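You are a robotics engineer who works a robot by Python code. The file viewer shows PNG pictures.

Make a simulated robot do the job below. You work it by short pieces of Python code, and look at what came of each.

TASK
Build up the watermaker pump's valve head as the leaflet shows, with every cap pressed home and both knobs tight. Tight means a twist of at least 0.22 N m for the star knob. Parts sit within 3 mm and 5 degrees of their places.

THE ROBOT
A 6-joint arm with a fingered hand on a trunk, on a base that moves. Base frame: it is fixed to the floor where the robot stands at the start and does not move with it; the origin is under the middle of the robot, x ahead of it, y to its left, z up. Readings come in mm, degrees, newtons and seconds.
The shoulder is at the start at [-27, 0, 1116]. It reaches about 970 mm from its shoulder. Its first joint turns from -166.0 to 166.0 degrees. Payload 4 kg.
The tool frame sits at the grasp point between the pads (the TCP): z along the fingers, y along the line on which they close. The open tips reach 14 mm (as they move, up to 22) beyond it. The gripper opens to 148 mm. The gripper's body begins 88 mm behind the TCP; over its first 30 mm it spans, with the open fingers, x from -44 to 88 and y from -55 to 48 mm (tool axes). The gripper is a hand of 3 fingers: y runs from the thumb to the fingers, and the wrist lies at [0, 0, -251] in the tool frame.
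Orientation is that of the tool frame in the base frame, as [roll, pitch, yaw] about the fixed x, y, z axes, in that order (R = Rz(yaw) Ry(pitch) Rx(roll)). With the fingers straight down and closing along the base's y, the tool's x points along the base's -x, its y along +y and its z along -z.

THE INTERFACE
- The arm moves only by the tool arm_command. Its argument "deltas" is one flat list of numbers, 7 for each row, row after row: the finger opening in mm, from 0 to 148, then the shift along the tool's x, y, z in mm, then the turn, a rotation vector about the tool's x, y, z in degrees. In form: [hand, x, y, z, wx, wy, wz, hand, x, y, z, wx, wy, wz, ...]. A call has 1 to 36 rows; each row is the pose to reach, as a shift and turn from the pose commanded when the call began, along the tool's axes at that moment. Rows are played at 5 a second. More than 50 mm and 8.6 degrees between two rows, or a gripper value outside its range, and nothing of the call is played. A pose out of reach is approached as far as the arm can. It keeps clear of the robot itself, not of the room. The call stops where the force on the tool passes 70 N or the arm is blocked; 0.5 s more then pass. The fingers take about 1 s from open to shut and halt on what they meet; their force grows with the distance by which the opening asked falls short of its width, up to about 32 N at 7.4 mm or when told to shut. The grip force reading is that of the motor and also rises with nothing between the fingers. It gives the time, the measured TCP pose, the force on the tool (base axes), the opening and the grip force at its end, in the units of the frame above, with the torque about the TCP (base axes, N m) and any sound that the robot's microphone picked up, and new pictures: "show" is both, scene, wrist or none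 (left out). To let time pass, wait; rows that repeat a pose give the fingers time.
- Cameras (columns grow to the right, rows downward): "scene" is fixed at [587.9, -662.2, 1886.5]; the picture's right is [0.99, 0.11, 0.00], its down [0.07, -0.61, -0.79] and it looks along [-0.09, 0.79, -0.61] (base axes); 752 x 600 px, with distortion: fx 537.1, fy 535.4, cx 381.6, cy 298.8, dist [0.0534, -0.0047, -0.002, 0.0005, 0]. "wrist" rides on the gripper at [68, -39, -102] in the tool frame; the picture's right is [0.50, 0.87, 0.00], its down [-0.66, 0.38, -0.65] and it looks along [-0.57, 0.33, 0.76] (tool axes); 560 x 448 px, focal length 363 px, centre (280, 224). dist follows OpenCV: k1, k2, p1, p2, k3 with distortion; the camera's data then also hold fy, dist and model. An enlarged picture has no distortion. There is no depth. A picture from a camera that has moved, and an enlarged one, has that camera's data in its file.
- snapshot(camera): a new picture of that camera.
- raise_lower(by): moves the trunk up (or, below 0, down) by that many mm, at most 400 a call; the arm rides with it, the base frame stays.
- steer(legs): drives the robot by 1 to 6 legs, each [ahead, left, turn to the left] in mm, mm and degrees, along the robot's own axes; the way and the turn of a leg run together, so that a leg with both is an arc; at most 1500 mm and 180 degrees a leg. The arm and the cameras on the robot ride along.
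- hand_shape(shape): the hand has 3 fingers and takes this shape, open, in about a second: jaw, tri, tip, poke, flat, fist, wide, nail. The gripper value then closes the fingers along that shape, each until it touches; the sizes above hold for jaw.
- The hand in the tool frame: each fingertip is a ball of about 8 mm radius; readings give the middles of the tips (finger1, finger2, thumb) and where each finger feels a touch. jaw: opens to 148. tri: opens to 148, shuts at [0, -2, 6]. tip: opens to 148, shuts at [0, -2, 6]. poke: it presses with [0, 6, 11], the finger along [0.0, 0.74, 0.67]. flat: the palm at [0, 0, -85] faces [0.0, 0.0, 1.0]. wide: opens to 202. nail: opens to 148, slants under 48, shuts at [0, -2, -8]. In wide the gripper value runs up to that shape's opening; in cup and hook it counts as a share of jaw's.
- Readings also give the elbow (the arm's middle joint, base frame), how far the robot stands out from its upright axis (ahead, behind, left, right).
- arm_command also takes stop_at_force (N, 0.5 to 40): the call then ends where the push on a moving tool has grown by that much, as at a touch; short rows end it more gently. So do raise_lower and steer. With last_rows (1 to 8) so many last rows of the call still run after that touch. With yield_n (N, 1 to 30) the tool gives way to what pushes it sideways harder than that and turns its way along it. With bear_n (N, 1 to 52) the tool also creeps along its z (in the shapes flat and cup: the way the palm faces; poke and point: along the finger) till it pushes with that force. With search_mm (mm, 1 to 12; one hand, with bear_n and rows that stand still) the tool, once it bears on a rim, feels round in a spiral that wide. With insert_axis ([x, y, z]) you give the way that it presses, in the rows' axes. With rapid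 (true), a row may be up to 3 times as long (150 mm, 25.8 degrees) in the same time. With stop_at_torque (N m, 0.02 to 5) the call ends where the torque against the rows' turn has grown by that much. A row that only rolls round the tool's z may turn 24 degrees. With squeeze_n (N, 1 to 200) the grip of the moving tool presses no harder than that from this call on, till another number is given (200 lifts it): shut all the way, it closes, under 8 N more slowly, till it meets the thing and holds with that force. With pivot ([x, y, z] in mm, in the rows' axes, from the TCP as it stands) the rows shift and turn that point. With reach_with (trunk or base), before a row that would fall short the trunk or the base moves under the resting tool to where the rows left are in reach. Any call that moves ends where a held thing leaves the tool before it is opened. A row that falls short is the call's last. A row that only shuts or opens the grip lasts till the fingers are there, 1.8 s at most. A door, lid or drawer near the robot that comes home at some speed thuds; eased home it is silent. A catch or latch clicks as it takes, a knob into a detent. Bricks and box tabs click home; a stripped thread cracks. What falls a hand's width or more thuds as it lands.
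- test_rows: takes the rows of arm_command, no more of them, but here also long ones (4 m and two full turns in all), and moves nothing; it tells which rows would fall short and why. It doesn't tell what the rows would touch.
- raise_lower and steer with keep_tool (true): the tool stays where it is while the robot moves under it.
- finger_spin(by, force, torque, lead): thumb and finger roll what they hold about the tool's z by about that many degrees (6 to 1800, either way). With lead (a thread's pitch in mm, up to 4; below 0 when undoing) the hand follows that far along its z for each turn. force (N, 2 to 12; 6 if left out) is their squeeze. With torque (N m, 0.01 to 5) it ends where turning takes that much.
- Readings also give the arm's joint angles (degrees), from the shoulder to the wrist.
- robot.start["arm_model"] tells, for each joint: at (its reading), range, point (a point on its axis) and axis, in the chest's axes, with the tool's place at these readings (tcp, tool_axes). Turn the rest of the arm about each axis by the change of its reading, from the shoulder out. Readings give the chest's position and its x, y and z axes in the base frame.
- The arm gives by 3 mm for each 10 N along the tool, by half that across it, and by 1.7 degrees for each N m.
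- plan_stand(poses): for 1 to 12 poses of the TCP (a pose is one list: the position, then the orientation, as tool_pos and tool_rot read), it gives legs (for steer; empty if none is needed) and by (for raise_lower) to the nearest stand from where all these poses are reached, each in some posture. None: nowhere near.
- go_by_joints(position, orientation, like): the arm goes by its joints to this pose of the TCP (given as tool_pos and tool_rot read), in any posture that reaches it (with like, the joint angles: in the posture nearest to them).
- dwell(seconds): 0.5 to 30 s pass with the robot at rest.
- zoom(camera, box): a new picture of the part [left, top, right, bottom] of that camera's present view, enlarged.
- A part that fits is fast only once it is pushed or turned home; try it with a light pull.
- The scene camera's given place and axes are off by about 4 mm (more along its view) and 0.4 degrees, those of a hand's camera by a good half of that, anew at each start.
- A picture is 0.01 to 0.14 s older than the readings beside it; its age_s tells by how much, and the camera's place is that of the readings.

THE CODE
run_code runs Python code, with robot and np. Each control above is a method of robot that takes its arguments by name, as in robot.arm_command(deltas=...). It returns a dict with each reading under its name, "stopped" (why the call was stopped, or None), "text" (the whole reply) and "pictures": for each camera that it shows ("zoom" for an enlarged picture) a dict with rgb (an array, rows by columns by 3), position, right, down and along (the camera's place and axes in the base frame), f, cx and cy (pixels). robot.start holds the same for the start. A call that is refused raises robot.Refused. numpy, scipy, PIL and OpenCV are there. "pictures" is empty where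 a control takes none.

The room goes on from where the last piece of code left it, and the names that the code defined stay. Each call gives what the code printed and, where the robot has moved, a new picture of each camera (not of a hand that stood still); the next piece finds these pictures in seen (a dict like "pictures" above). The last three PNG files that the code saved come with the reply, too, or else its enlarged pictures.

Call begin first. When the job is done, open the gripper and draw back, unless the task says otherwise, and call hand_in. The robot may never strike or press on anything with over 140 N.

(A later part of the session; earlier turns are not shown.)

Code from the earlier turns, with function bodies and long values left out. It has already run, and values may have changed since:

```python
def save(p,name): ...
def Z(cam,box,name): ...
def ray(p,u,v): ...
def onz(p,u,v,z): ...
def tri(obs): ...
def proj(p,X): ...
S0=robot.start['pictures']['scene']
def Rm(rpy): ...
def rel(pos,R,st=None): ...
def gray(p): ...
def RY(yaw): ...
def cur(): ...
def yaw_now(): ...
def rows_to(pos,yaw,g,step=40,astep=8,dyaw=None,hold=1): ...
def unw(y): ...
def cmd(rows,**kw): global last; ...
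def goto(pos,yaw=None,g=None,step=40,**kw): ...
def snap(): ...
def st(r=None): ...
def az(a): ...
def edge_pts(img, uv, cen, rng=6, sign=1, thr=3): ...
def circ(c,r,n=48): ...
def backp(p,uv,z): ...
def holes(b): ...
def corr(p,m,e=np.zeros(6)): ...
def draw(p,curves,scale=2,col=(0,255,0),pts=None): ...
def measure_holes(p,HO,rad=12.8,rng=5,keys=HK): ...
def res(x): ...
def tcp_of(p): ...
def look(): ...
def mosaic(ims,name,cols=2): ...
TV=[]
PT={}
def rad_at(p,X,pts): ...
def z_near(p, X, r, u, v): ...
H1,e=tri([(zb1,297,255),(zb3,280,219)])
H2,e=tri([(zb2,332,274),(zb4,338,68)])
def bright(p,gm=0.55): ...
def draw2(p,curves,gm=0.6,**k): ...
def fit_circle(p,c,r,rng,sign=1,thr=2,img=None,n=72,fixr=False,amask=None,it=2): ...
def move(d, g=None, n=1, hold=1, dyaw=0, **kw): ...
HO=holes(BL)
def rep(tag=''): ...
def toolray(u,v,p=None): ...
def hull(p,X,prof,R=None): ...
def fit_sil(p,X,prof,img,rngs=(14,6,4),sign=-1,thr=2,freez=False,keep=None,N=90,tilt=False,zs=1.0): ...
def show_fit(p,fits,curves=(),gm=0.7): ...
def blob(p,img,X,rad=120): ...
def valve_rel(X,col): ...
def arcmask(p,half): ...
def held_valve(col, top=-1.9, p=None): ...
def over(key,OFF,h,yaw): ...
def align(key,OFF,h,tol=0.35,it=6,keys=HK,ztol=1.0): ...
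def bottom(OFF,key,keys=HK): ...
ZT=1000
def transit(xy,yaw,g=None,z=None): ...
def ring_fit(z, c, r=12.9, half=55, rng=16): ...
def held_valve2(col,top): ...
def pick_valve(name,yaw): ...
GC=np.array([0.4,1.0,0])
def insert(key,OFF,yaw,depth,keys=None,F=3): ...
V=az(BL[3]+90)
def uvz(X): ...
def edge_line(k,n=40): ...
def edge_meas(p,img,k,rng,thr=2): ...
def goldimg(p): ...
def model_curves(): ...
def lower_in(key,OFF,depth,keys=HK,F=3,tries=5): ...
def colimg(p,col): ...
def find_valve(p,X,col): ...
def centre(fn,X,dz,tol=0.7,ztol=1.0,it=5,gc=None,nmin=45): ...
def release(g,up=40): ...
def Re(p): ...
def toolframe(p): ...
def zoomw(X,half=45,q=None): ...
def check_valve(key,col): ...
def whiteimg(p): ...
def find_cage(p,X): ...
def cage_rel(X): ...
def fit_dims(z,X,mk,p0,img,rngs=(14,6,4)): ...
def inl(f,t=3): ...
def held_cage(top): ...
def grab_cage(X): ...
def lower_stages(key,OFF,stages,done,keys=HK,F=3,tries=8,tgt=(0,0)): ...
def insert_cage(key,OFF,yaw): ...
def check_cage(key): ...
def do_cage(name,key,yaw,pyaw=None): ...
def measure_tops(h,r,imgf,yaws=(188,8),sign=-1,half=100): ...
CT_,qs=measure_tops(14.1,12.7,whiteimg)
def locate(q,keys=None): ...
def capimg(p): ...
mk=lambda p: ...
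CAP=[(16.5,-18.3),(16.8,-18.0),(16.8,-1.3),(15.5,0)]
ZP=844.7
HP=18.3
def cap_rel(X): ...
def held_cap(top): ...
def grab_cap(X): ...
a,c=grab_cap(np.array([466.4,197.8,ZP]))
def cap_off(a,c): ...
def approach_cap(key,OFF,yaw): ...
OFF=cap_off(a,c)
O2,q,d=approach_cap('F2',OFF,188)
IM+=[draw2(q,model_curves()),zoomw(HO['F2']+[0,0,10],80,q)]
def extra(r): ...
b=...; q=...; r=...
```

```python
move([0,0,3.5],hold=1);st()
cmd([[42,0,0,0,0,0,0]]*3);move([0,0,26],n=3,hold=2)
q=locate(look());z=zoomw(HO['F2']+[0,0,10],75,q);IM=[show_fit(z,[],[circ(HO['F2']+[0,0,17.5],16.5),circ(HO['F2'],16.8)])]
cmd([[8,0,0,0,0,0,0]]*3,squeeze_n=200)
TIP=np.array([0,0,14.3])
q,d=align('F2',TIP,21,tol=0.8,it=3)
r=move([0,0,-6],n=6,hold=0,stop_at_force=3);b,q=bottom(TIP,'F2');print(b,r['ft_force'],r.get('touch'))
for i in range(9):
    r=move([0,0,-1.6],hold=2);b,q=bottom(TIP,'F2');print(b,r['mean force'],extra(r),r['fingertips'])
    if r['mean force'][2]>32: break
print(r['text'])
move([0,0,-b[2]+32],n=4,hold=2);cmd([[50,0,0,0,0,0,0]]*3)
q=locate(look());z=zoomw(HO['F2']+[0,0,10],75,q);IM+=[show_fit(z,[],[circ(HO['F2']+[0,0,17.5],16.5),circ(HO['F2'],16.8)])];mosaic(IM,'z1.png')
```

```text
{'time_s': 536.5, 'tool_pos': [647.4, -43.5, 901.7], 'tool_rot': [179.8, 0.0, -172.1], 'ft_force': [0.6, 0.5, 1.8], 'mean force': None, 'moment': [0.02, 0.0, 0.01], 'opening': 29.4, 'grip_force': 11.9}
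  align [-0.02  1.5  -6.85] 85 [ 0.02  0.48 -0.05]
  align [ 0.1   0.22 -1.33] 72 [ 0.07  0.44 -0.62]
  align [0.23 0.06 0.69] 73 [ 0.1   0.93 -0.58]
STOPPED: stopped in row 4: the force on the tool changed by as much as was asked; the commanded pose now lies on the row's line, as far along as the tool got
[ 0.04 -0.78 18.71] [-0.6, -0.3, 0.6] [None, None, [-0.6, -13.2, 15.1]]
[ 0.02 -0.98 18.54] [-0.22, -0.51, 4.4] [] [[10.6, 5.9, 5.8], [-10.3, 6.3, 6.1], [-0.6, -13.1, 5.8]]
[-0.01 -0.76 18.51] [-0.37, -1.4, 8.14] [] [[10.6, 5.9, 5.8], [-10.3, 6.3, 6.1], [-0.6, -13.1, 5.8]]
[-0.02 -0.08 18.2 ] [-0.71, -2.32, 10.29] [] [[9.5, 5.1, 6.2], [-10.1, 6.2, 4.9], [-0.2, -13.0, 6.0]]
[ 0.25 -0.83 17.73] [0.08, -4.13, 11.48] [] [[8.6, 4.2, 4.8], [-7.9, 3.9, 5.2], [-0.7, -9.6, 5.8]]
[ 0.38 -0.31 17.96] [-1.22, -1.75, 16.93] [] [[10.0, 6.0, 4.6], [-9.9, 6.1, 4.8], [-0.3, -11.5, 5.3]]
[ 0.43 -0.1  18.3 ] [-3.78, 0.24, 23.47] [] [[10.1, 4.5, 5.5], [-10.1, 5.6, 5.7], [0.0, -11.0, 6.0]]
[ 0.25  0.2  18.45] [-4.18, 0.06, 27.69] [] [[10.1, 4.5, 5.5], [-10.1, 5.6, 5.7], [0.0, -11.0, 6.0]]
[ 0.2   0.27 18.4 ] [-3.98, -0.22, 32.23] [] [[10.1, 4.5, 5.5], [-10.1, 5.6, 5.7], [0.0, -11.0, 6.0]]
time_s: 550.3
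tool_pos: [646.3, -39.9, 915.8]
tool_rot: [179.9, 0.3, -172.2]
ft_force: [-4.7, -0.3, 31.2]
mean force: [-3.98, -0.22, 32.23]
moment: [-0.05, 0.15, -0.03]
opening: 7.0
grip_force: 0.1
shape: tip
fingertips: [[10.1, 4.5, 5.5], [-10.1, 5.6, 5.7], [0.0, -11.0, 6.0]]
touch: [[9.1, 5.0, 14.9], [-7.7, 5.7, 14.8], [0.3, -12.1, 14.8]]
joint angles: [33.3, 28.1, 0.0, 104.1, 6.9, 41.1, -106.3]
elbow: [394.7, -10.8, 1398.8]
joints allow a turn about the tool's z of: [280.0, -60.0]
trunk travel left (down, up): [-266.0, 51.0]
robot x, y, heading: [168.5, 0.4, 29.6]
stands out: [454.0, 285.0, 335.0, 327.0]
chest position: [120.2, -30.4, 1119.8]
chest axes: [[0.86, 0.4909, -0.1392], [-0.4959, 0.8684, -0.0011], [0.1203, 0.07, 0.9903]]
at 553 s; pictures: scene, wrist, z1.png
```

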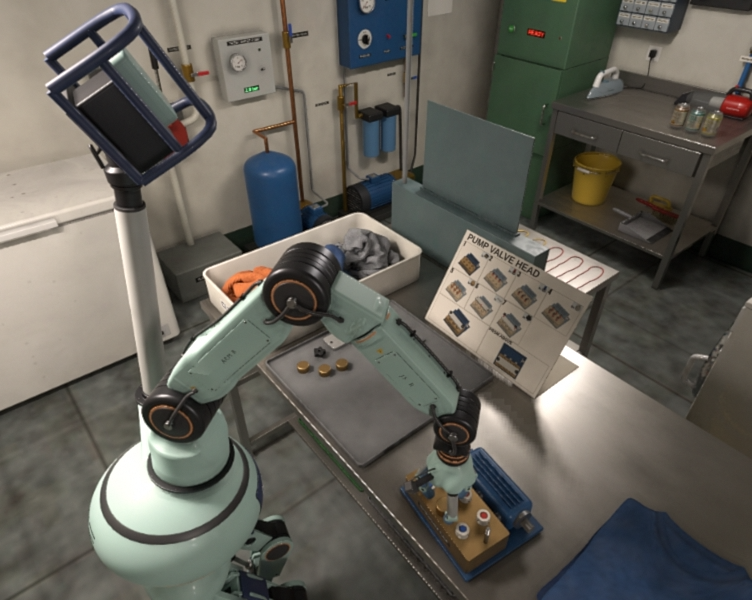

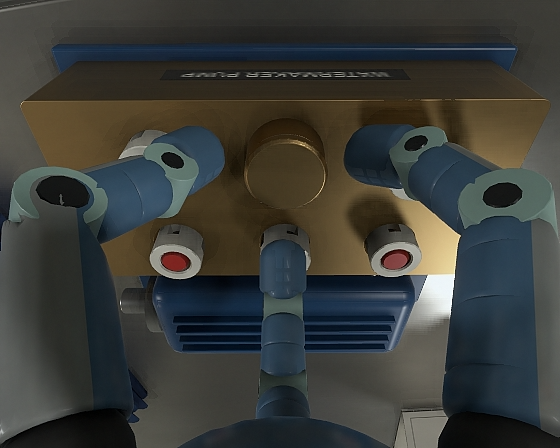

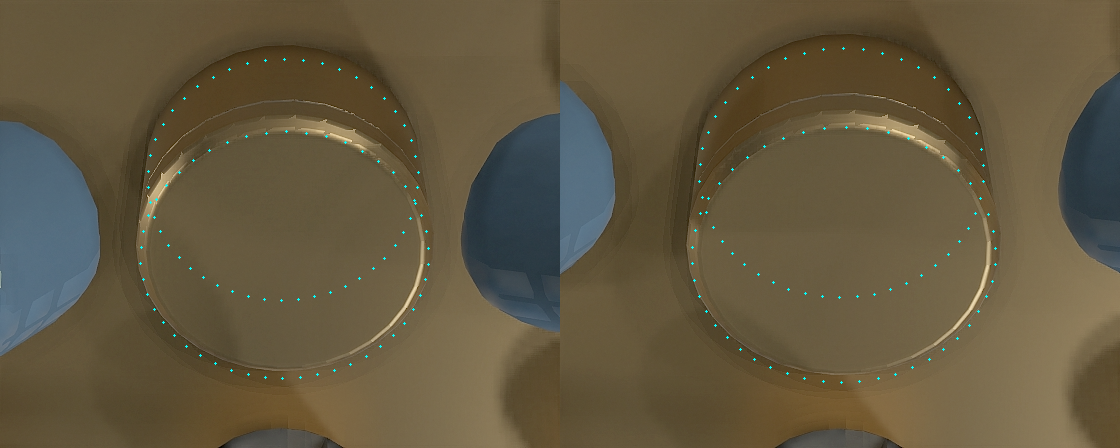

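```python
GRIP=np.array([0.4,1.0,0.5])
def goto_capgrip(key,shift=(0,0,0)):
    O=GRIP-RY(yaw_now()).T@np.array(shift,float)
    q,d=align(key,O,HP+10,tol=1.0,it=2,ztol=2)
    q,d=align(key,O,HP,tol=0.7,it=4)
    return O
cmd([[44,0,0,0,0,0,0]]*2)
O=goto_capgrip('F2',-V*1.0)
r=cmd([[0,0,0,0,0,0,0]]*3,squeeze_n=7.5);st();b,q=bottom(O,'F2');print(b);IM=[zoomw(HO['F2']+[0,0,10],75,q)]
for i in range(3):
    r=move([0,0,1.2],hold=2);b,q=bottom(O,'F2');print(b,r['mean force'],extra(r))
    if r['mean force'][2]<-3.5: break
IM.append(zoomw(HO['F2']+[0,0,10],75,q));mosaic([bright(i,0.7) for i in IM],'z1.png')
```

```text
align [-1.57 -0.68 -4.27] 78 [ 0.06  0.47 -0.63]
  align [ 0.48 -0.59 -0.13] 75 [-0.44  0.73 -0.36]
  align [  0.44  -0.48 -10.2 ] 75 [-0.39  0.64 -0.27]
  align [ 0.49 -1.37  0.14] 64 [ 0.39 -0.01 -1.78]
  align [0.2  0.86 0.95] 64 [ 0.75 -0.74 -1.37]
  align [-0.8   0.77 -0.08] 72 [ 1.11  0.13 -0.79]
{'time_s': 558.7, 'tool_pos': [646.3, -42.4, 901.6], 'tool_rot': [179.9, 0.1, -172.1], 'ft_force': [-0.9, 0.0, 0.1], 'mean force': [0.11, 0.13, 0.18], 'moment': [-0.02, 0.0, -0.02], 'opening': 31.3, 'grip_force': 5.1}
[ 0.38 -0.59 18.14]
[ 0.44 -0.57 18.86] [-0.41, -0.03, -2.22] []
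[ 0.58 -0.43 19.02] [-0.43, -0.15, -4.0] []
at 560 s; pictures: scene, wrist, z1.png
```

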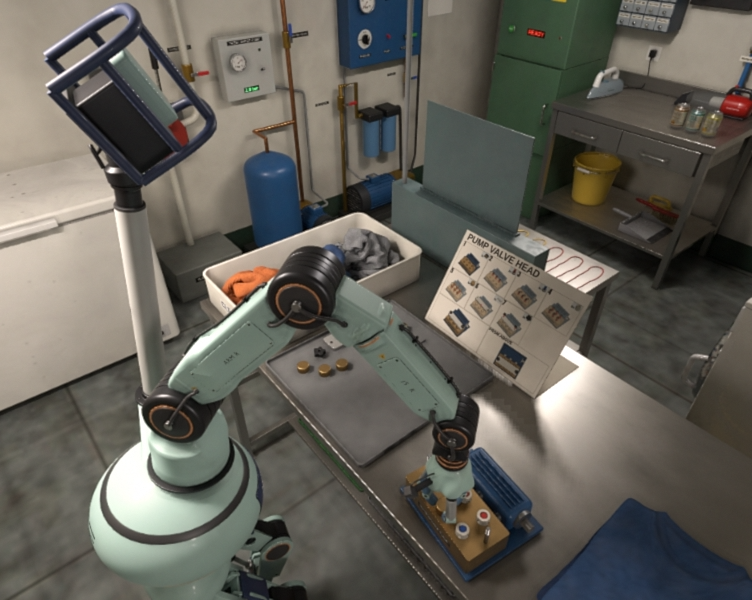

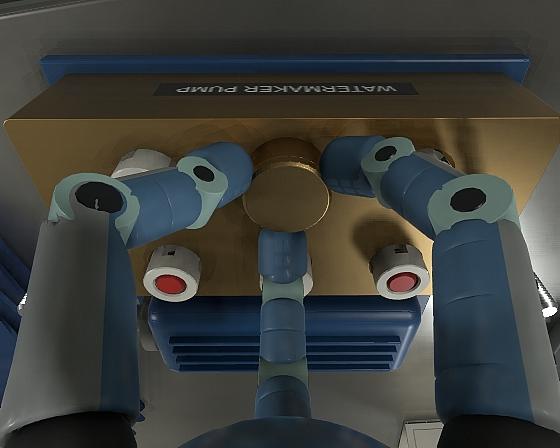

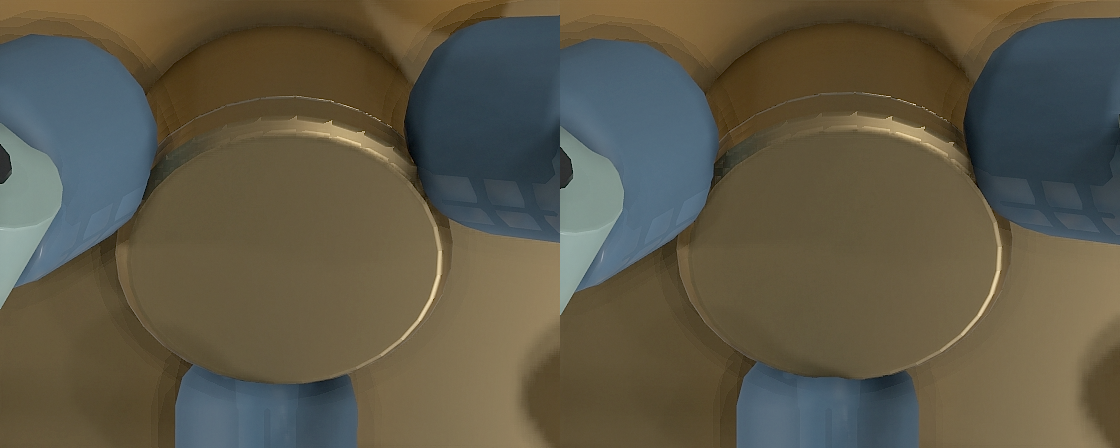

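```python
move([0,0,-2.2],hold=1);st();cmd([[40,0,0,0,0,0,0]]*3);move([0,0,40],n=3)
T3=TV[3]
ribA=[onz(T3,333,226,826),onz(T3,333,279,826)];ribB=[onz(T3,197,237,826),onz(T3,213,288,826)]
far=[onz(T3,150,323,827),onz(T3,410,307,827)];left=[onz(T3,416,295,827),onz(T3,478,30,827)]
right=[onz(TV[0],165,30,827),onz(TV[0],250,320,827)];near=[onz(S0,268,363,833)+[0,13,0],onz(S0,360,464,833)+[0,13,0]]
print(ribA,ribB,far,left,right,near)
def segd(P,a,b,inf=False):
    a=a[:2];b=b[:2];t=((P-a)@(b-a))/((b-a)@(b-a))
    if not inf: t=np.clip(t,0,1)
    return np.linalg.norm(P-(a+t*(b-a)))
ONTRAY={'cap2':17,'cap3':17,'cap4':17,'cap5':17,'cap6':17,'knob1':18.5,'knob2':18.5}
def pick_clear(name,yaw,rs=(24,30,36)):
    X=PT[name][:2];m=99
    for a in (yaw+90,yaw-30,yaw-150):
        for r_ in rs:
            P=X+az(a)[:2]*r_
            for k,rad in ONTRAY.items():
                if k!=name: m=min(m,np.linalg.norm(P-PT[k][:2])-rad)
            if r_<=30:
                for s_ in (ribA,ribB): m=min(m,segd(P,*s_)-3)
                for s_ in (far,left,right,near): m=min(m,segd(P,*s_,inf=True)-3)
                m=min(m,segd(P,H1,H2)-29)
    return m
for nme in ONTRAY:
    print(nme,[(y,round(pick_clear(nme,y))) for y in range(128,248,12)])
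```

```text
{'time_s': 560.9, 'tool_pos': [646.0, -41.4, 903.0], 'tool_rot': [179.7, 0.0, -172.2], 'ft_force': [-1.2, -1.4, -0.1], 'mean force': None, 'moment': [0.0, -0.01, -0.02], 'opening': 30.5, 'grip_force': 5.1}
[array([445.02, 561.6 , 826.  ]), array([493.9 , 611.38, 826.  ])] [array([531.63, 478.68, 826.  ]), array([581.8 , 528.33, 826.  ])] [array([677.28, 507.49, 827.  ]), array([472.26, 705.7 , 827.  ])] [array([455.82, 693.72, 827.  ]), array([282.76, 516.72, 827.  ])] [array([469.24,  84.91, 827.  ]), array([671.16, 300.1 , 827.  ])] [array([152.25, 380.08, 833.  ]), array([453.58,  84.53, 833.  ])]
cap2 [(128, 10), (140, 7), (152, 9), (164, 13), (176, 19), (188, 15), (200, 11), (212, 9), (224, 8), (236, 8)]
cap3 [(128, 0), (140, 4), (152, 11), (164, 18), (176, 25), (188, 25), (200, 18), (212, 11), (224, 4), (236, 0)]
cap4 [(128, 19), (140, 17), (152, 11), (164, 4), (176, 0), (188, 0), (200, 4), (212, 10), (224, 14), (236, 20)]
cap5 [(128, 11), (140, 9), (152, 10), (164, 14), (176, 20), (188, 16), (200, 12), (212, 11), (224, 13), (236, 16)]
cap6 [(128, 15), (140, 12), (152, 10), (164, 9), (176, 9), (188, 11), (200, 14), (212, 18), (224, 23), (236, 20)]
knob1 [(128, 8), (140, 13), (152, 12), (164, 14), (176, 8), (188, 3), (200, -1), (212, -2), (224, -1), (236, 3)]
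knob2 [(128, 28), (140, 36), (152, 30), (164, 23), (176, 16), (188, 11), (200, 9), (212, 10), (224, 14), (236, 21)]
at 563 s; pictures: scene, wrist
```

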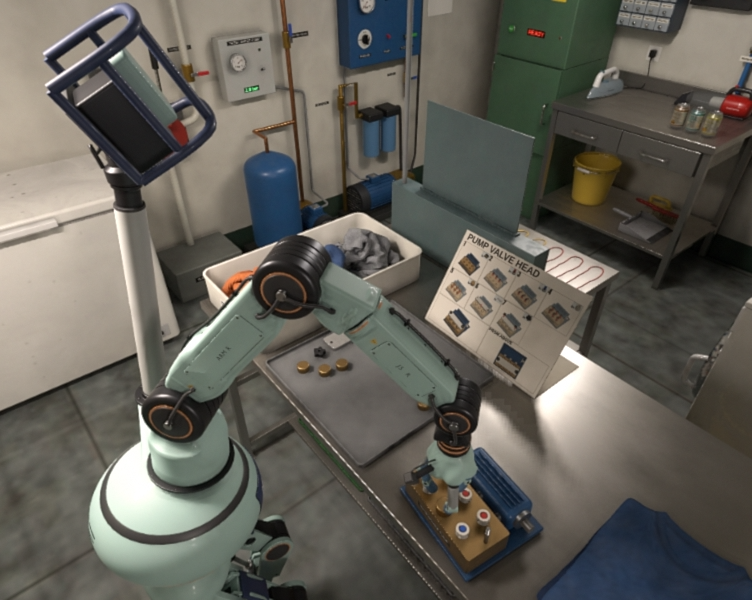

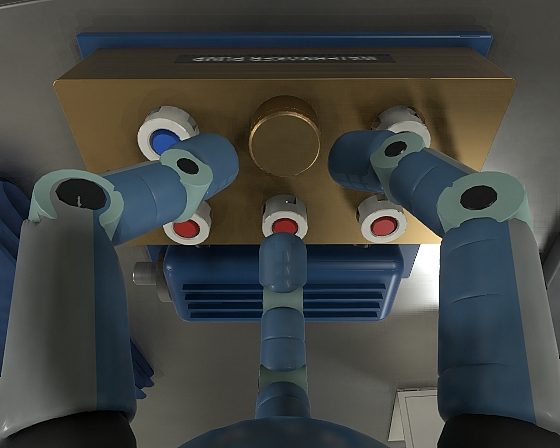

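```python
def press_cap(key,Fmax=32):
    cmd([[8,0,0,0,0,0,0]]*3,squeeze_n=200)
    q,d=align(key,TIP,22,tol=1.0,it=3,ztol=1.5)
    r=move([0,0,-8],n=8,hold=0,stop_at_force=3);b,q=bottom(TIP,key);print('touch',b,r['ft_force'])
    assert b[2]<20.5,'cap sits high'
    for i in range(8):
        F=r['ft_force'][2];stp=float(np.clip((Fmax+2-F)*0.33,1.0,3.5))
        r=move([0,0,-stp],hold=2);print('  press',r['mean force'],extra(r))
        if r['mean force'][2]>Fmax: break
    b,q=bottom(TIP,key);print('pressed',b,r.get('touch'))
    move([0,0,26],n=4,hold=2)
def pull_test(key):
    cmd([[41,0,0,0,0,0,0]]*3)
    O=GRIP-RY(yaw_now()).T@((CT_[key]-HO[key])*[.6,.6,0])
    q,d=align(key,O,HP+13,tol=0.9,it=3,ztol=2)
    r=move([d[0],d[1],d[2]-13],n=6,hold=1,stop_at_force=4);assert not r['stopped']
    r=cmd([[0,0,0,0,0,0,0]]*3,squeeze_n=7.5);F0=r['mean force'][2];n=0
    for i in range(4):
        r=move([0,0,1.2],hold=2);n+=1;print('  pull',r['mean force'],extra(r))
        if r['mean force'][2]<-3: break
    ok=r['mean force'][2]<-3
    move([0,0,-1.2*n],hold=1);cmd([[40,0,0,0,0,0,0]]*3);move([0,0,40],n=3,hold=2)
    print('FAST' if ok else 'LOOSE');return ok
def do_cap(name,key,pyaw,yaw):
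    X=np.array([*PT[name][:2],ZP]);transit(X,pyaw,g=46);goto(X+[0,0,32],pyaw)
    a,c=grab_cap(X);assert np.linalg.norm((a-c)[:2])<2;ONTRAY.pop(name)
    O2,q,d=approach_cap(key,cap_off(a,c),yaw)
    b,q=lower_stages(key,O2,[9,-2.5],1.0,F=3.5,tries=6);assert b[2]<1.0
    cmd([[40,0,0,0,0,0,0]]*3);move([0,0,27],n=3,hold=1)
    press_cap(key);ok=pull_test(key)
    q=locate(look());z=zoomw(HO[key]+[0,0,10],75,q);IM.append(show_fit(z,[],[circ(HO[key]+[0,0,17.3],16.5),circ(HO[key],16.8)]))
    return ok
IM=[];do_cap('cap2','F1',178,152);mosaic(IM,'z1.png')
```

```text
found [590.56 273.41 844.7 ] 90
  centre [590.72 275.21 844.7 ] 66 [-0.72  1.81 -2.82]
  centre [590.46 275.96 844.7 ] 89 [-0.69  0.23  2.69]
  centre [590.18 273.84 844.7 ] 89 [ 1.19 -0.42 -1.66]
  centre [589.87 275.41 844.7 ] 84 [ 0.23  0.38 -0.13]
30.0 5.1 [[19.1, 10.7, 7.0], [-20.9, 11.0, 5.0], [-0.2, -22.2, 6.5]] [[13.5, 8.1, 6.0], [-15.3, 9.1, 5.1], [-1.1, -15.3, 5.6]]
held: top [-1.28  1.49  0.63] 71 75 bottom [-0.66  1.1  18.93] 53 53
  align [-2.27 -0.54  3.78] 81 [ 0.25  0.73 -1.  ]
  align [-1.36 -0.1  -0.47] 79 [ 1.12  1.18 -0.38]
  align [-1.05 -1.27 -4.92] 70 [ 0.44  0.27 -1.26]
  align [0.63 0.45 1.06] 64 [ 0.33 -0.55 -0.24]
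  align [-0.4   0.23 -0.07] 66 [-0.01 -0.14 -0.55]
[18, 29, 14, 5]
  b [-0.2   0.67  8.43] [1.1, 0.2, -0.8]
STOPPED: stopped in row 10: the force on the tool changed by as much as was asked; the commanded pose now lies on the row's line, as far along as the tool got
  b [ 0.24 -0.53 -0.21] [-0.7, -0.1, 1.3]
  align [ 0.4  -0.48 -8.59] 79 [-0.34 -0.56 -1.03]
  align [ 0.26  1.04 -0.05] 75 [-0.61 -0.28 -1.09]
  align [ 0.39 -0.14  0.24] 77 [ 0.27  0.35 -1.26]
STOPPED: stopped in row 8: the force on the tool changed by as much as was asked; the commanded pose now lies on the row's line, as far along as the tool got
touch [-0.89 -0.95 18.13] [-0.7, -0.5, 0.6]
  press [-0.33, -1.62, 10.16] []
  press [-2.84, -2.38, 18.3] []
  press [-3.85, -0.15, 27.87] []
  press [-4.42, 1.43, 34.31] []
pressed [-0.84 -1.1  18.1 ] [[7.9, 5.7, 14.9], [-8.4, 5.5, 15.1], [1.5, -13.5, 15.1]]
  align [  1.16  -0.42 -13.12] 61 [-0.05 -0.74 -0.98]
  align [ 1.13 -0.33 -0.2 ] 57 [-0.51  0.58 -0.26]
  align [-0.85  0.57 -0.61] 55 [ 0.98  1.   -0.78]
  pull [-0.18, -0.16, -0.93] []
  pull [-1.59, -0.41, -4.43] []
FAST
at 612 s; pictures: scene, wrist, z1.png
```

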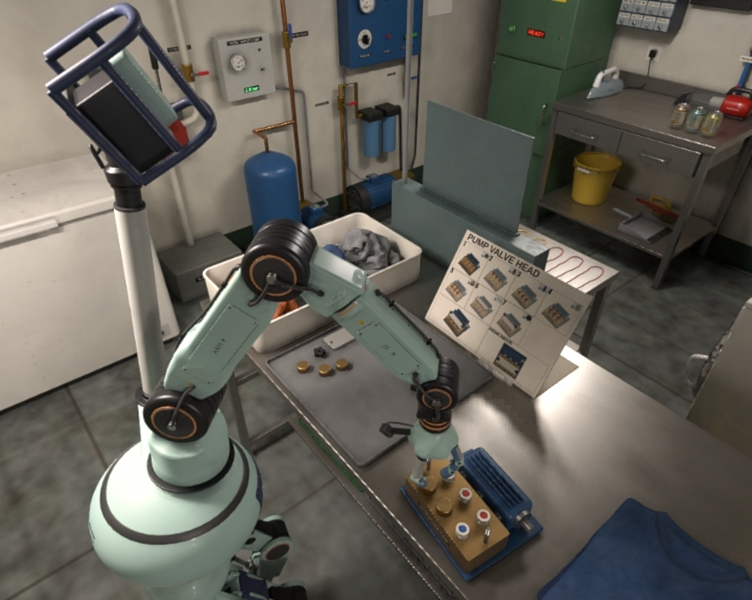

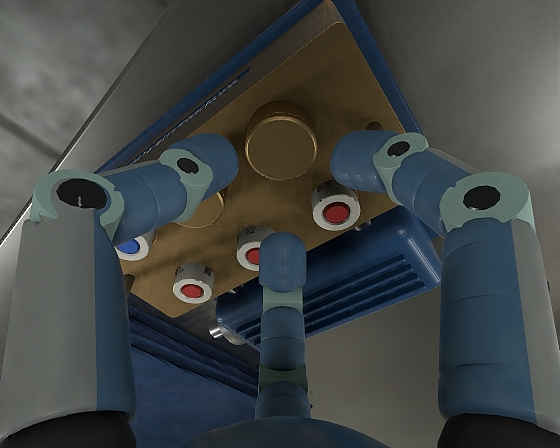

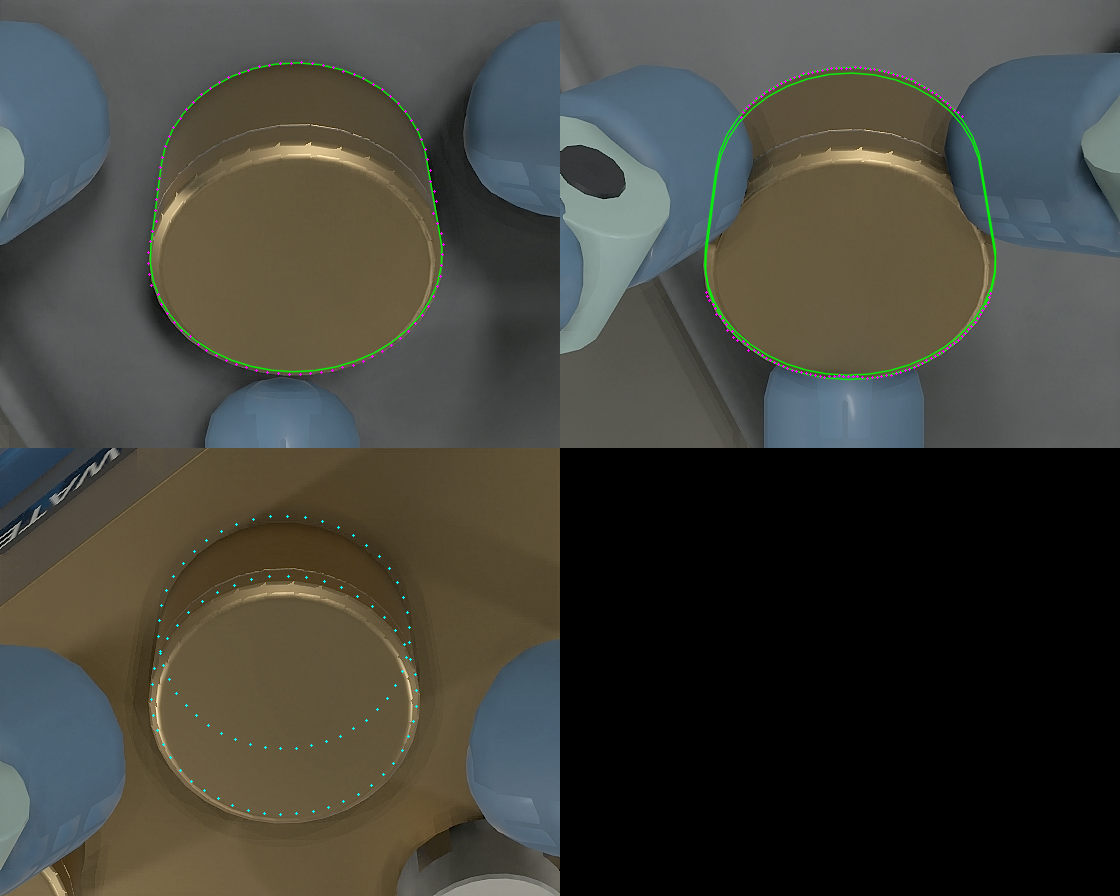

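```python
IM=[];ok=do_cap('cap3','F3',182,224);mosaic(IM,'z1.png');assert ok
IM=[];ok=do_cap('cap6','B2',224,188);mosaic(IM,'z2.png')
```

```text
found [358.05 390.07 844.7 ] 90
  centre [359.6 390.4 844.7] 89 [-2.62  0.02 -0.81]
  centre [358.87 389.55 844.7 ] 89 [-0.64  0.1  -0.78]
28.4 7.3 [[19.9, 10.9, 5.1], [-20.0, 11.4, 6.5], [0.0, -21.9, 6.7]] [[14.3, 8.8, 6.4], [-14.8, 8.0, 6.1], [-1.5, -15.5, 6.4]]
held: top [-0.19  1.21  1.28] 68 75 bottom [ 0.24  0.85 19.59] 53 53
  align [-1.35  0.76  1.94] 72 [ 0.32  0.78 -0.42]
  align [ 1.34 -1.56 -5.35] 67 [ 0.14 -0.92 -1.71]
  align [-0.54 -0.74 -0.94] 58 [ 0.    0.36 -1.01]
  align [ 0.44 -0.61  0.46] 64 [-0.39 -0.57 -1.97]
  align [-0.69  0.19 -0.12] 64 [-0.04 -1.18 -1.44]
  align [ 0.33  0.48 -0.08] 61 [ 0.7   0.32 -0.96]
[16, 25, 5, 15]
  b [ 0.16 -0.68  9.73] [-1.2, -0.9, -1.4]
STOPPED: stopped in row 11: the force on the tool changed by as much as was asked; the commanded pose now lies on the row's line, as far along as the tool got
  b [ 0.12 -0.57  0.15] [0.5, -0.5, -0.1]
  align [-0.27  0.72 -9.51] 76 [-1.12  0.39 -1.04]
  align [-0.12  0.69  0.35] 76 [ 0.19 -0.79 -0.35]
STOPPED: stopped in row 7: the force on the tool changed by as much as was asked; the commanded pose now lies on the row's line, as far along as the tool got
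touch [ 1.24 -0.1  18.16] [-1.0, -0.4, 0.7]
  press [1.42, 0.17, 8.85] []
  press [1.37, -0.41, 16.07] []
  press [0.26, 0.47, 22.91] []
  press [0.4, 0.48, 32.35] []
pressed [ 1.44 -0.67 17.61] [[8.6, 5.9, 14.0], [-6.6, 8.1, 14.9], [1.6, -12.9, 14.7]]
  align [  0.9    0.04 -12.5 ] 61 [ 0.42 -0.85  0.39]
  align [ 0.06 -0.67  0.38] 56 [ 0.94 -0.27 -1.02]
  pull [-0.51, 0.01, -1.77] []
  pull [-0.44, 0.1, -4.12] []
FAST
found [509.9  566.26 844.7 ] 89
  centre [509.28 566.54 844.7 ] 81 [ 1.2   2.19 -3.13]
  centre [509.44 565.41 844.7 ] 87 [-1.06  0.43  1.42]
  centre [509.68 566.47 844.7 ] 88 [ 0.18 -1.15 -0.46]
  centre [509.73 567.41 844.7 ] 85 [ 0.08 -0.14 -0.29]
29.1 7.5 [[19.0, 11.0, 6.4], [-19.8, 10.6, 6.4], [1.2, -21.8, 6.1]] [[13.7, 7.7, 5.9], [-14.9, 8.6, 5.5], [-0.2, -17.1, 6.1]]
held: top [-0.71  0.52  0.78] 69 75 bottom [-0.23  0.15 19.08] 53 53
  align [-0.62  1.07  1.2 ] 41 [ 0.29 -0.84 -0.12]
  align [ 1.34  0.84 -4.32] 24 [-1.49 -1.12 -0.3 ]
  align [-1.98 -1.37  0.24] 25 [ 0.07 -0.02 -1.85]
  align [-0.49 -0.74 -0.71] 22 [-0.22  0.13 -0.79]
  align [0.17 0.66 0.42] 21 [ 0.56 -0.62 -0.3 ]
  align [ 0.31 -0.39 -0.29] 24 [ 0.28  0.2  -0.81]
[5, 10, 9]
  b [ 0.5  -1.12  9.38] [-0.3, -0.3, -0.4]
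STOPPED: stopped in row 10: the force on the tool changed by as much as was asked; the commanded pose now lies on the row's line, as far along as the tool got
  b [0.24 0.16 0.32] [0.8, -0.5, 1.2]
  align [-0.92 -1.24 -8.75] 32 [ 0.64  1.   -0.98]
  align [0.9  0.86 0.68] 26 [ 0.14 -0.39 -1.04]
  align [ 0.87  0.89 -0.74] 27 [-0.39  0.21 -1.29]
STOPPED: stopped in row 8: the force on the tool changed by as much as was asked; the commanded pose now lies on the row's line, as far along as the tool got
touch [ 1.17  0.36 18.6 ] [-0.2, 0.3, -0.2]
  press [-0.57, -2.01, 9.24] []
  press [-1.35, -2.43, 17.53] []
  press [-1.46, -1.64, 25.42] []
  press [-1.47, -5.12, 27.38] []
  press [-1.52, -9.7, 28.95] []
  press [-1.71, -9.89, 31.77] []
  press [-1.61, -11.72, 33.97] []
pressed [ 1.28 -4.51 14.67] [None, None, [1.7, -6.0, 7.9]]
STOPPED: stopped in row 4: the held thing left the tool; the commanded pose is now the measured one
  align [-0.82  1.79  2.02] 26 [ 0.58  0.18 -0.39]
  align [-0.78  0.23  0.82] 27 [0.76 0.38 0.46]
  pull [-0.35, -0.2, -0.36] []
  pull [2.1, 0.01, -2.94] []
  pull [0.7, 0.63, -5.67] []
FAST
at 716 s; pictures: scene, wrist, z1.png, z2.png
```

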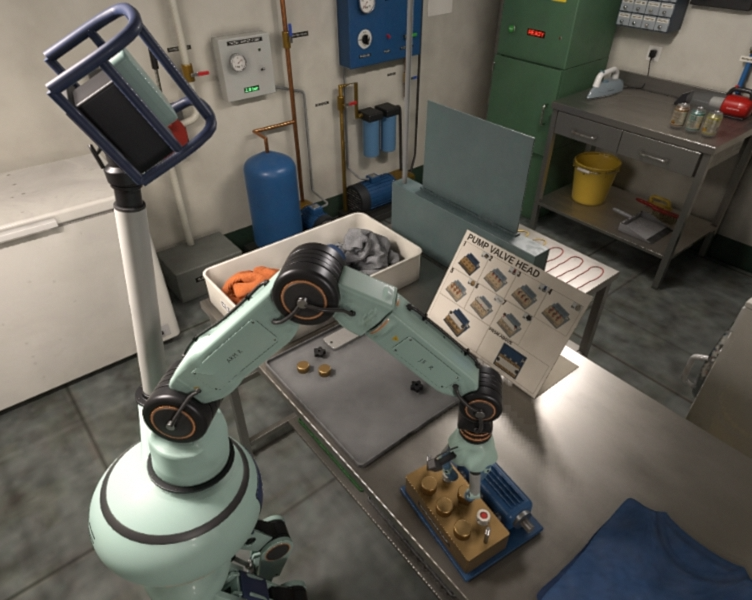

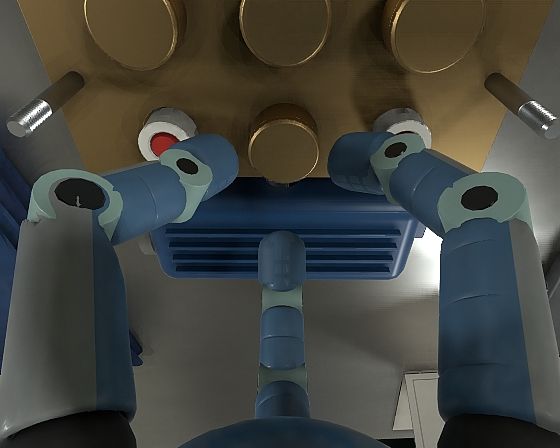

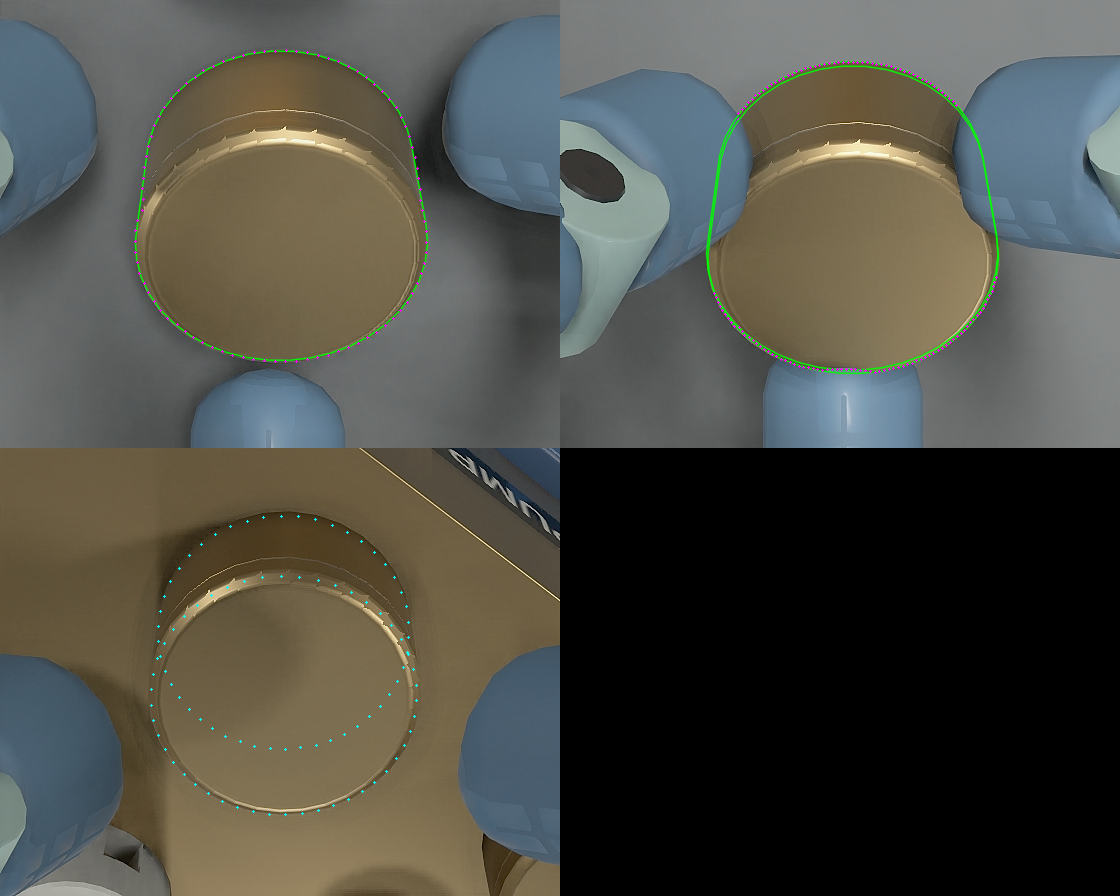

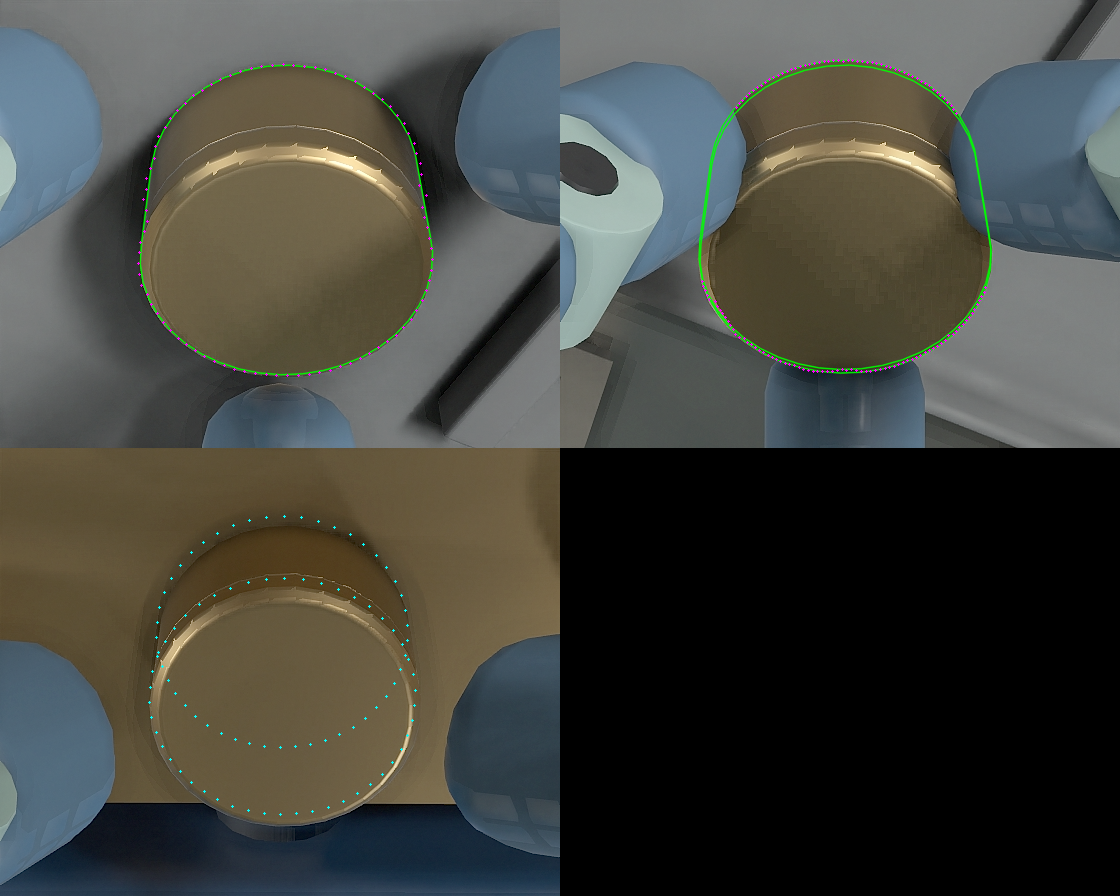

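```python
def press_cap(key,Fmax=29):
    cmd([[2,0,0,0,0,0,0]]*3,squeeze_n=200)
    q,d=align(key,TIP,22,tol=1.0,it=3,ztol=1.5)
    r=move([0,0,-8],n=8,hold=0,stop_at_force=3);b,q=bottom(TIP,key);print('touch',b,r['ft_force'])
    assert b[2]<20.5,'cap sits high'
    for i in range(8):
        F=r['ft_force'][2];stp=float(np.clip((Fmax+2-F)*0.33,1.0,3.5))
        r=move([0,0,-stp],hold=2);print('  press',r['mean force'],extra(r))
        if r['mean force'][2]>Fmax or np.hypot(*r['mean force'][:2])>7: break
    b,q=bottom(TIP,key);print('pressed',b,r.get('touch'))
    move([0,0,26],n=4,hold=2)
IM=[];ok=do_cap('cap4','B1',176,164);mosaic(IM,'z1.png');assert ok
IM=[];ok=do_cap('cap5','B3',176,212);mosaic(IM,'z2.png')
```

```text
found [314.85 361.8  844.7 ] 88
  centre [315.49 362.53 844.7 ] 75 [-0.58 -0.9   0.34]
  centre [315.87 361.36 844.7 ] 89 [-1.23 -0.28  0.48]
  centre [316.41 363.01 844.7 ] 89 [ 0.01 -0.07 -1.  ]
30.0 7.9 [[19.8, 11.6, 5.6], [-19.7, 11.4, 6.2], [-0.4, -22.3, 5.8]] [[14.9, 8.1, 6.6], [-13.8, 8.2, 7.1], [-0.2, -16.3, 4.2]]
held: top [0.3  0.79 1.5 ] 69 75 bottom [ 0.73  0.46 19.8 ] 53 53
  align [-1.13 -2.07 -2.15] 37 [ 0.44  0.05 -0.98]
  align [-1.37 -0.52  1.01] 42 [ 0.33 -0.56  0.17]
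  align [-0.98  0.75 -3.9 ] 39 [-0.92  0.77 -0.28]
  align [-0.47 -0.11 -1.06] 37 [ 1.07  1.16 -0.71]
  align [-0.61 -0.1   0.1 ] 32 [ 0.78  0.96 -0.19]
  align [ 0.34  0.1  -0.82] 34 [-0.07  1.23 -0.02]
[11, 11, 12]
STOPPED: stopped in row 7: the force on the tool changed by as much as was asked; the commanded pose now lies on the row's line, as far along as the tool got
  b [ 0.64  0.94 13.86] [-0.3, -0.7, 1.0]
  b [0.2  0.31 8.43] [0.1, -0.4, -0.2]
STOPPED: stopped in row 10: the force on the tool changed by as much as was asked; the commanded pose now lies on the row's line, as far along as the tool got
  b [-0.36 -0.01  0.62] [0.0, -0.2, 1.1]
  align [ 0.63 -0.43 -9.97] 40 [-0.38  0.12 -0.32]
  align [ 0.6   0.16 -0.66] 40 [ 0.3  -0.04 -0.63]
STOPPED: stopped in row 7: the force on the tool changed by as much as was asked; the commanded pose now lies on the row's line, as far along as the tool got
touch [ 0.43 -0.7  18.73] [-0.5, 0.3, 0.8]
  press [1.36, 1.2, 6.99] []
  press [0.89, 0.77, 17.17] []
  press [1.59, 2.91, 24.03] []
  press [1.3, 3.36, 28.67] []
  press [1.62, 3.0, 32.6] []
pressed [ 0.76 -0.51 18.19] None
  align [  0.66   1.35 -13.19] 43 [-0.32 -0.53 -0.62]
  align [ 0.42 -0.65  0.53] 39 [-0.65 -0.42 -0.37]
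  pull [0.25, -0.95, -2.23] []
  pull [-0.34, -0.52, -6.55] []
FAST
found [253.97 367.84 844.7 ] 87
  centre [253.38 367.82 844.7 ] 59 [-0.33 -0.8  -0.79]
27.0 6.0 [[18.8, 11.1, 5.9], [-19.1, 10.9, 5.9], [0.3, -21.6, 6.4]] [[13.8, 9.4, 5.7], [-15.6, 8.8, 5.9], [-1.1, -15.3, 5.5]]
held: top [1.68 0.26 1.29] 64 75 bottom [ 0.98  0.57 19.59] 53 53
STOPPED: stopped in row 4: the held thing left the tool; the commanded pose is now the measured one
  align [ 1.86  1.32 -1.06] 52 [ 0.97  0.1  -0.25]
  align [0.28 1.23 0.17] 53 [ 0.31 -0.15 -0.19]
  align [-0.12 -1.15 -3.47] 42 [ 0.56 -0.51 -0.07]
  align [-0.43  0.83  0.06] 39 [-0.12  0.41 -0.19]
  align [-0.31 -0.22  0.14] 37 [ 1.67 -0.79 -0.62]
[8, 10, 6, 13]
  b [-1.5   1.01  8.99] [-0.2, -0.4, 1.3]
STOPPED: stopped in row 4: the force on the tool changed by as much as was asked; the commanded pose now lies on the row's line, as far along as the tool got
  b [-0.67  0.27  8.91] [0.1, -0.2, 1.4]
  b [0.32 0.41 9.78] [0.6, 0.2, 1.1]
STOPPED: stopped in row 4: the force on the tool changed by as much as was asked; the commanded pose now lies on the row's line, as far along as the tool got
  b [ 0.58 -0.15  8.68] [-0.8, -0.1, 0.7]
STOPPED: stopped in row 4: the force on the tool changed by as much as was asked; the commanded pose now lies on the row's line, as far along as the tool got
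  b [ 0.6  -0.12  8.42] [-0.5, 0.5, 0.9]
  b [ 0.1  -0.23  8.69] [-0.1, 0.4, 0.6]
Traceback (most recent call last):
  File "code60", line 14, in <module>
    IM=[];ok=do_cap('cap5','B3',176,212);mosaic(IM,'z2.png')
             ~~~~~~^^^^^^^^^^^^^^^^^^^^^
  File "code58", line 29, in do_cap
    b,q=lower_stages(key,O2,[9,-2.5],1.0,F=3.5,tries=6);assert b[2]<1.0
                                                               ^^^^^^^^
AssertionError
at 801 s; pictures: scene, wrist, z1.png
```

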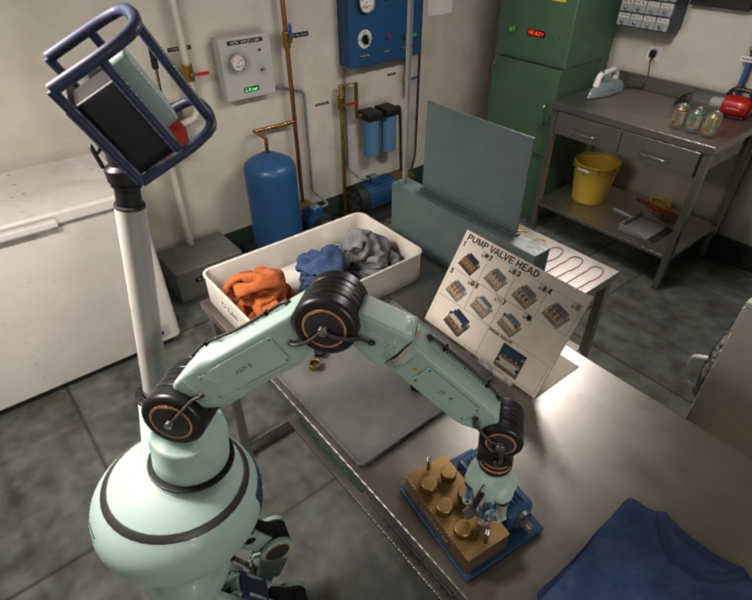

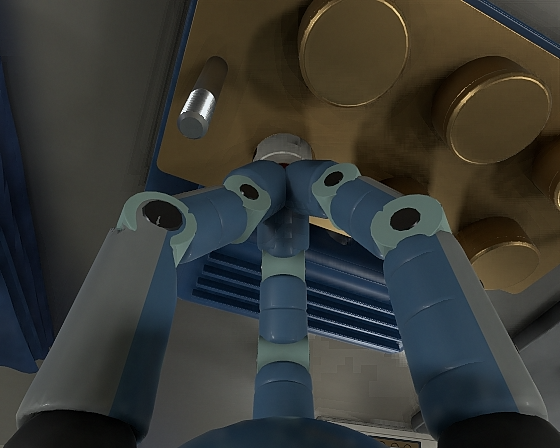

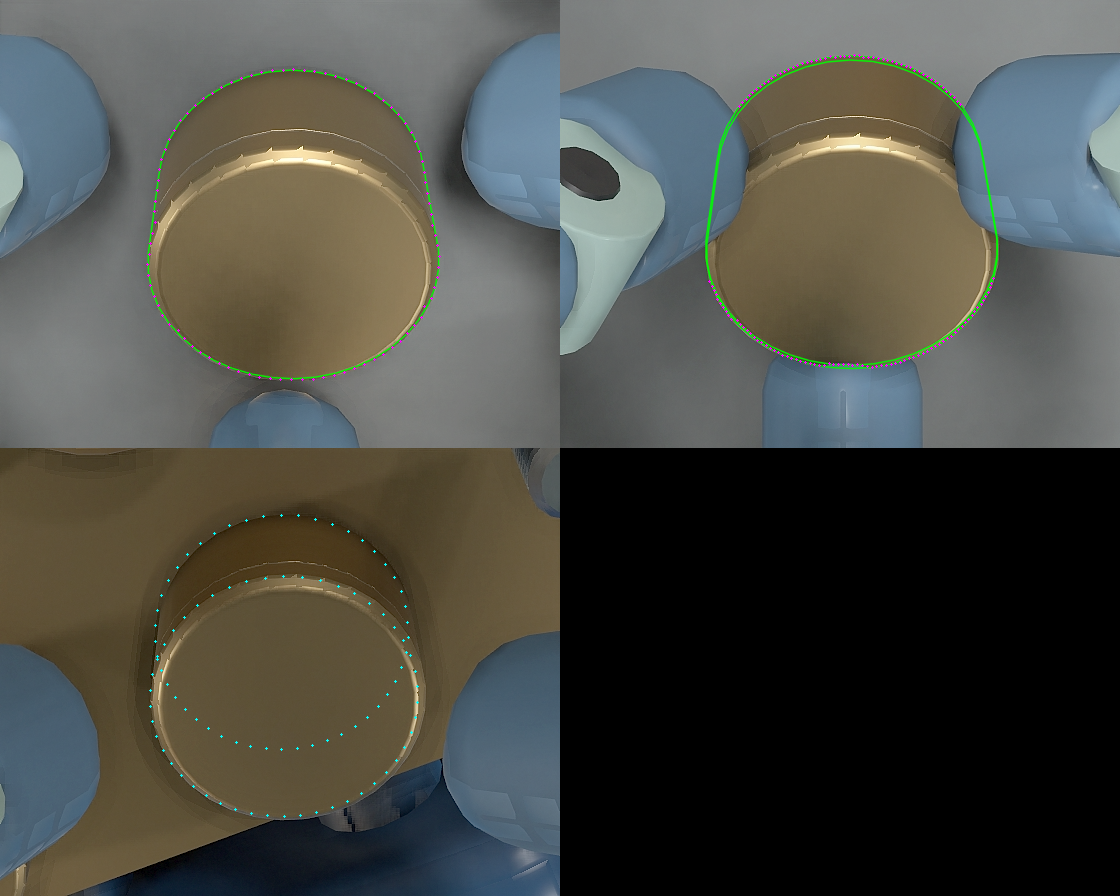

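```python
_cmd=cmd
def cmd(rows,**kw):
    r=_cmd(rows,**kw)
    if r['stopped'] and 'left the tool' in r['stopped'] and not ALLOW[0]: print(r['text']);raise RuntimeError('lost it')
    return r
ALLOW=[False]
mosaic(IM,'z2.png')
move([0,0,40],n=3,g=0,hold=1);cmd([[46,0,0,0,0,0,0]]*3,squeeze_n=200)
q=locate(look());zz=zoomw(HO['B3']+[0,0,8],60,q)
p,_=cur();goto([p[0],p[1],ZT]);goto([700,-40,1040],190)
zs=Z('scene',[280,335,360,399],'z1.png')
save(zz,'z3.png')
```

```text
at 805 s; pictures: scene, wrist, z2.png, z1.png, z3.png
```

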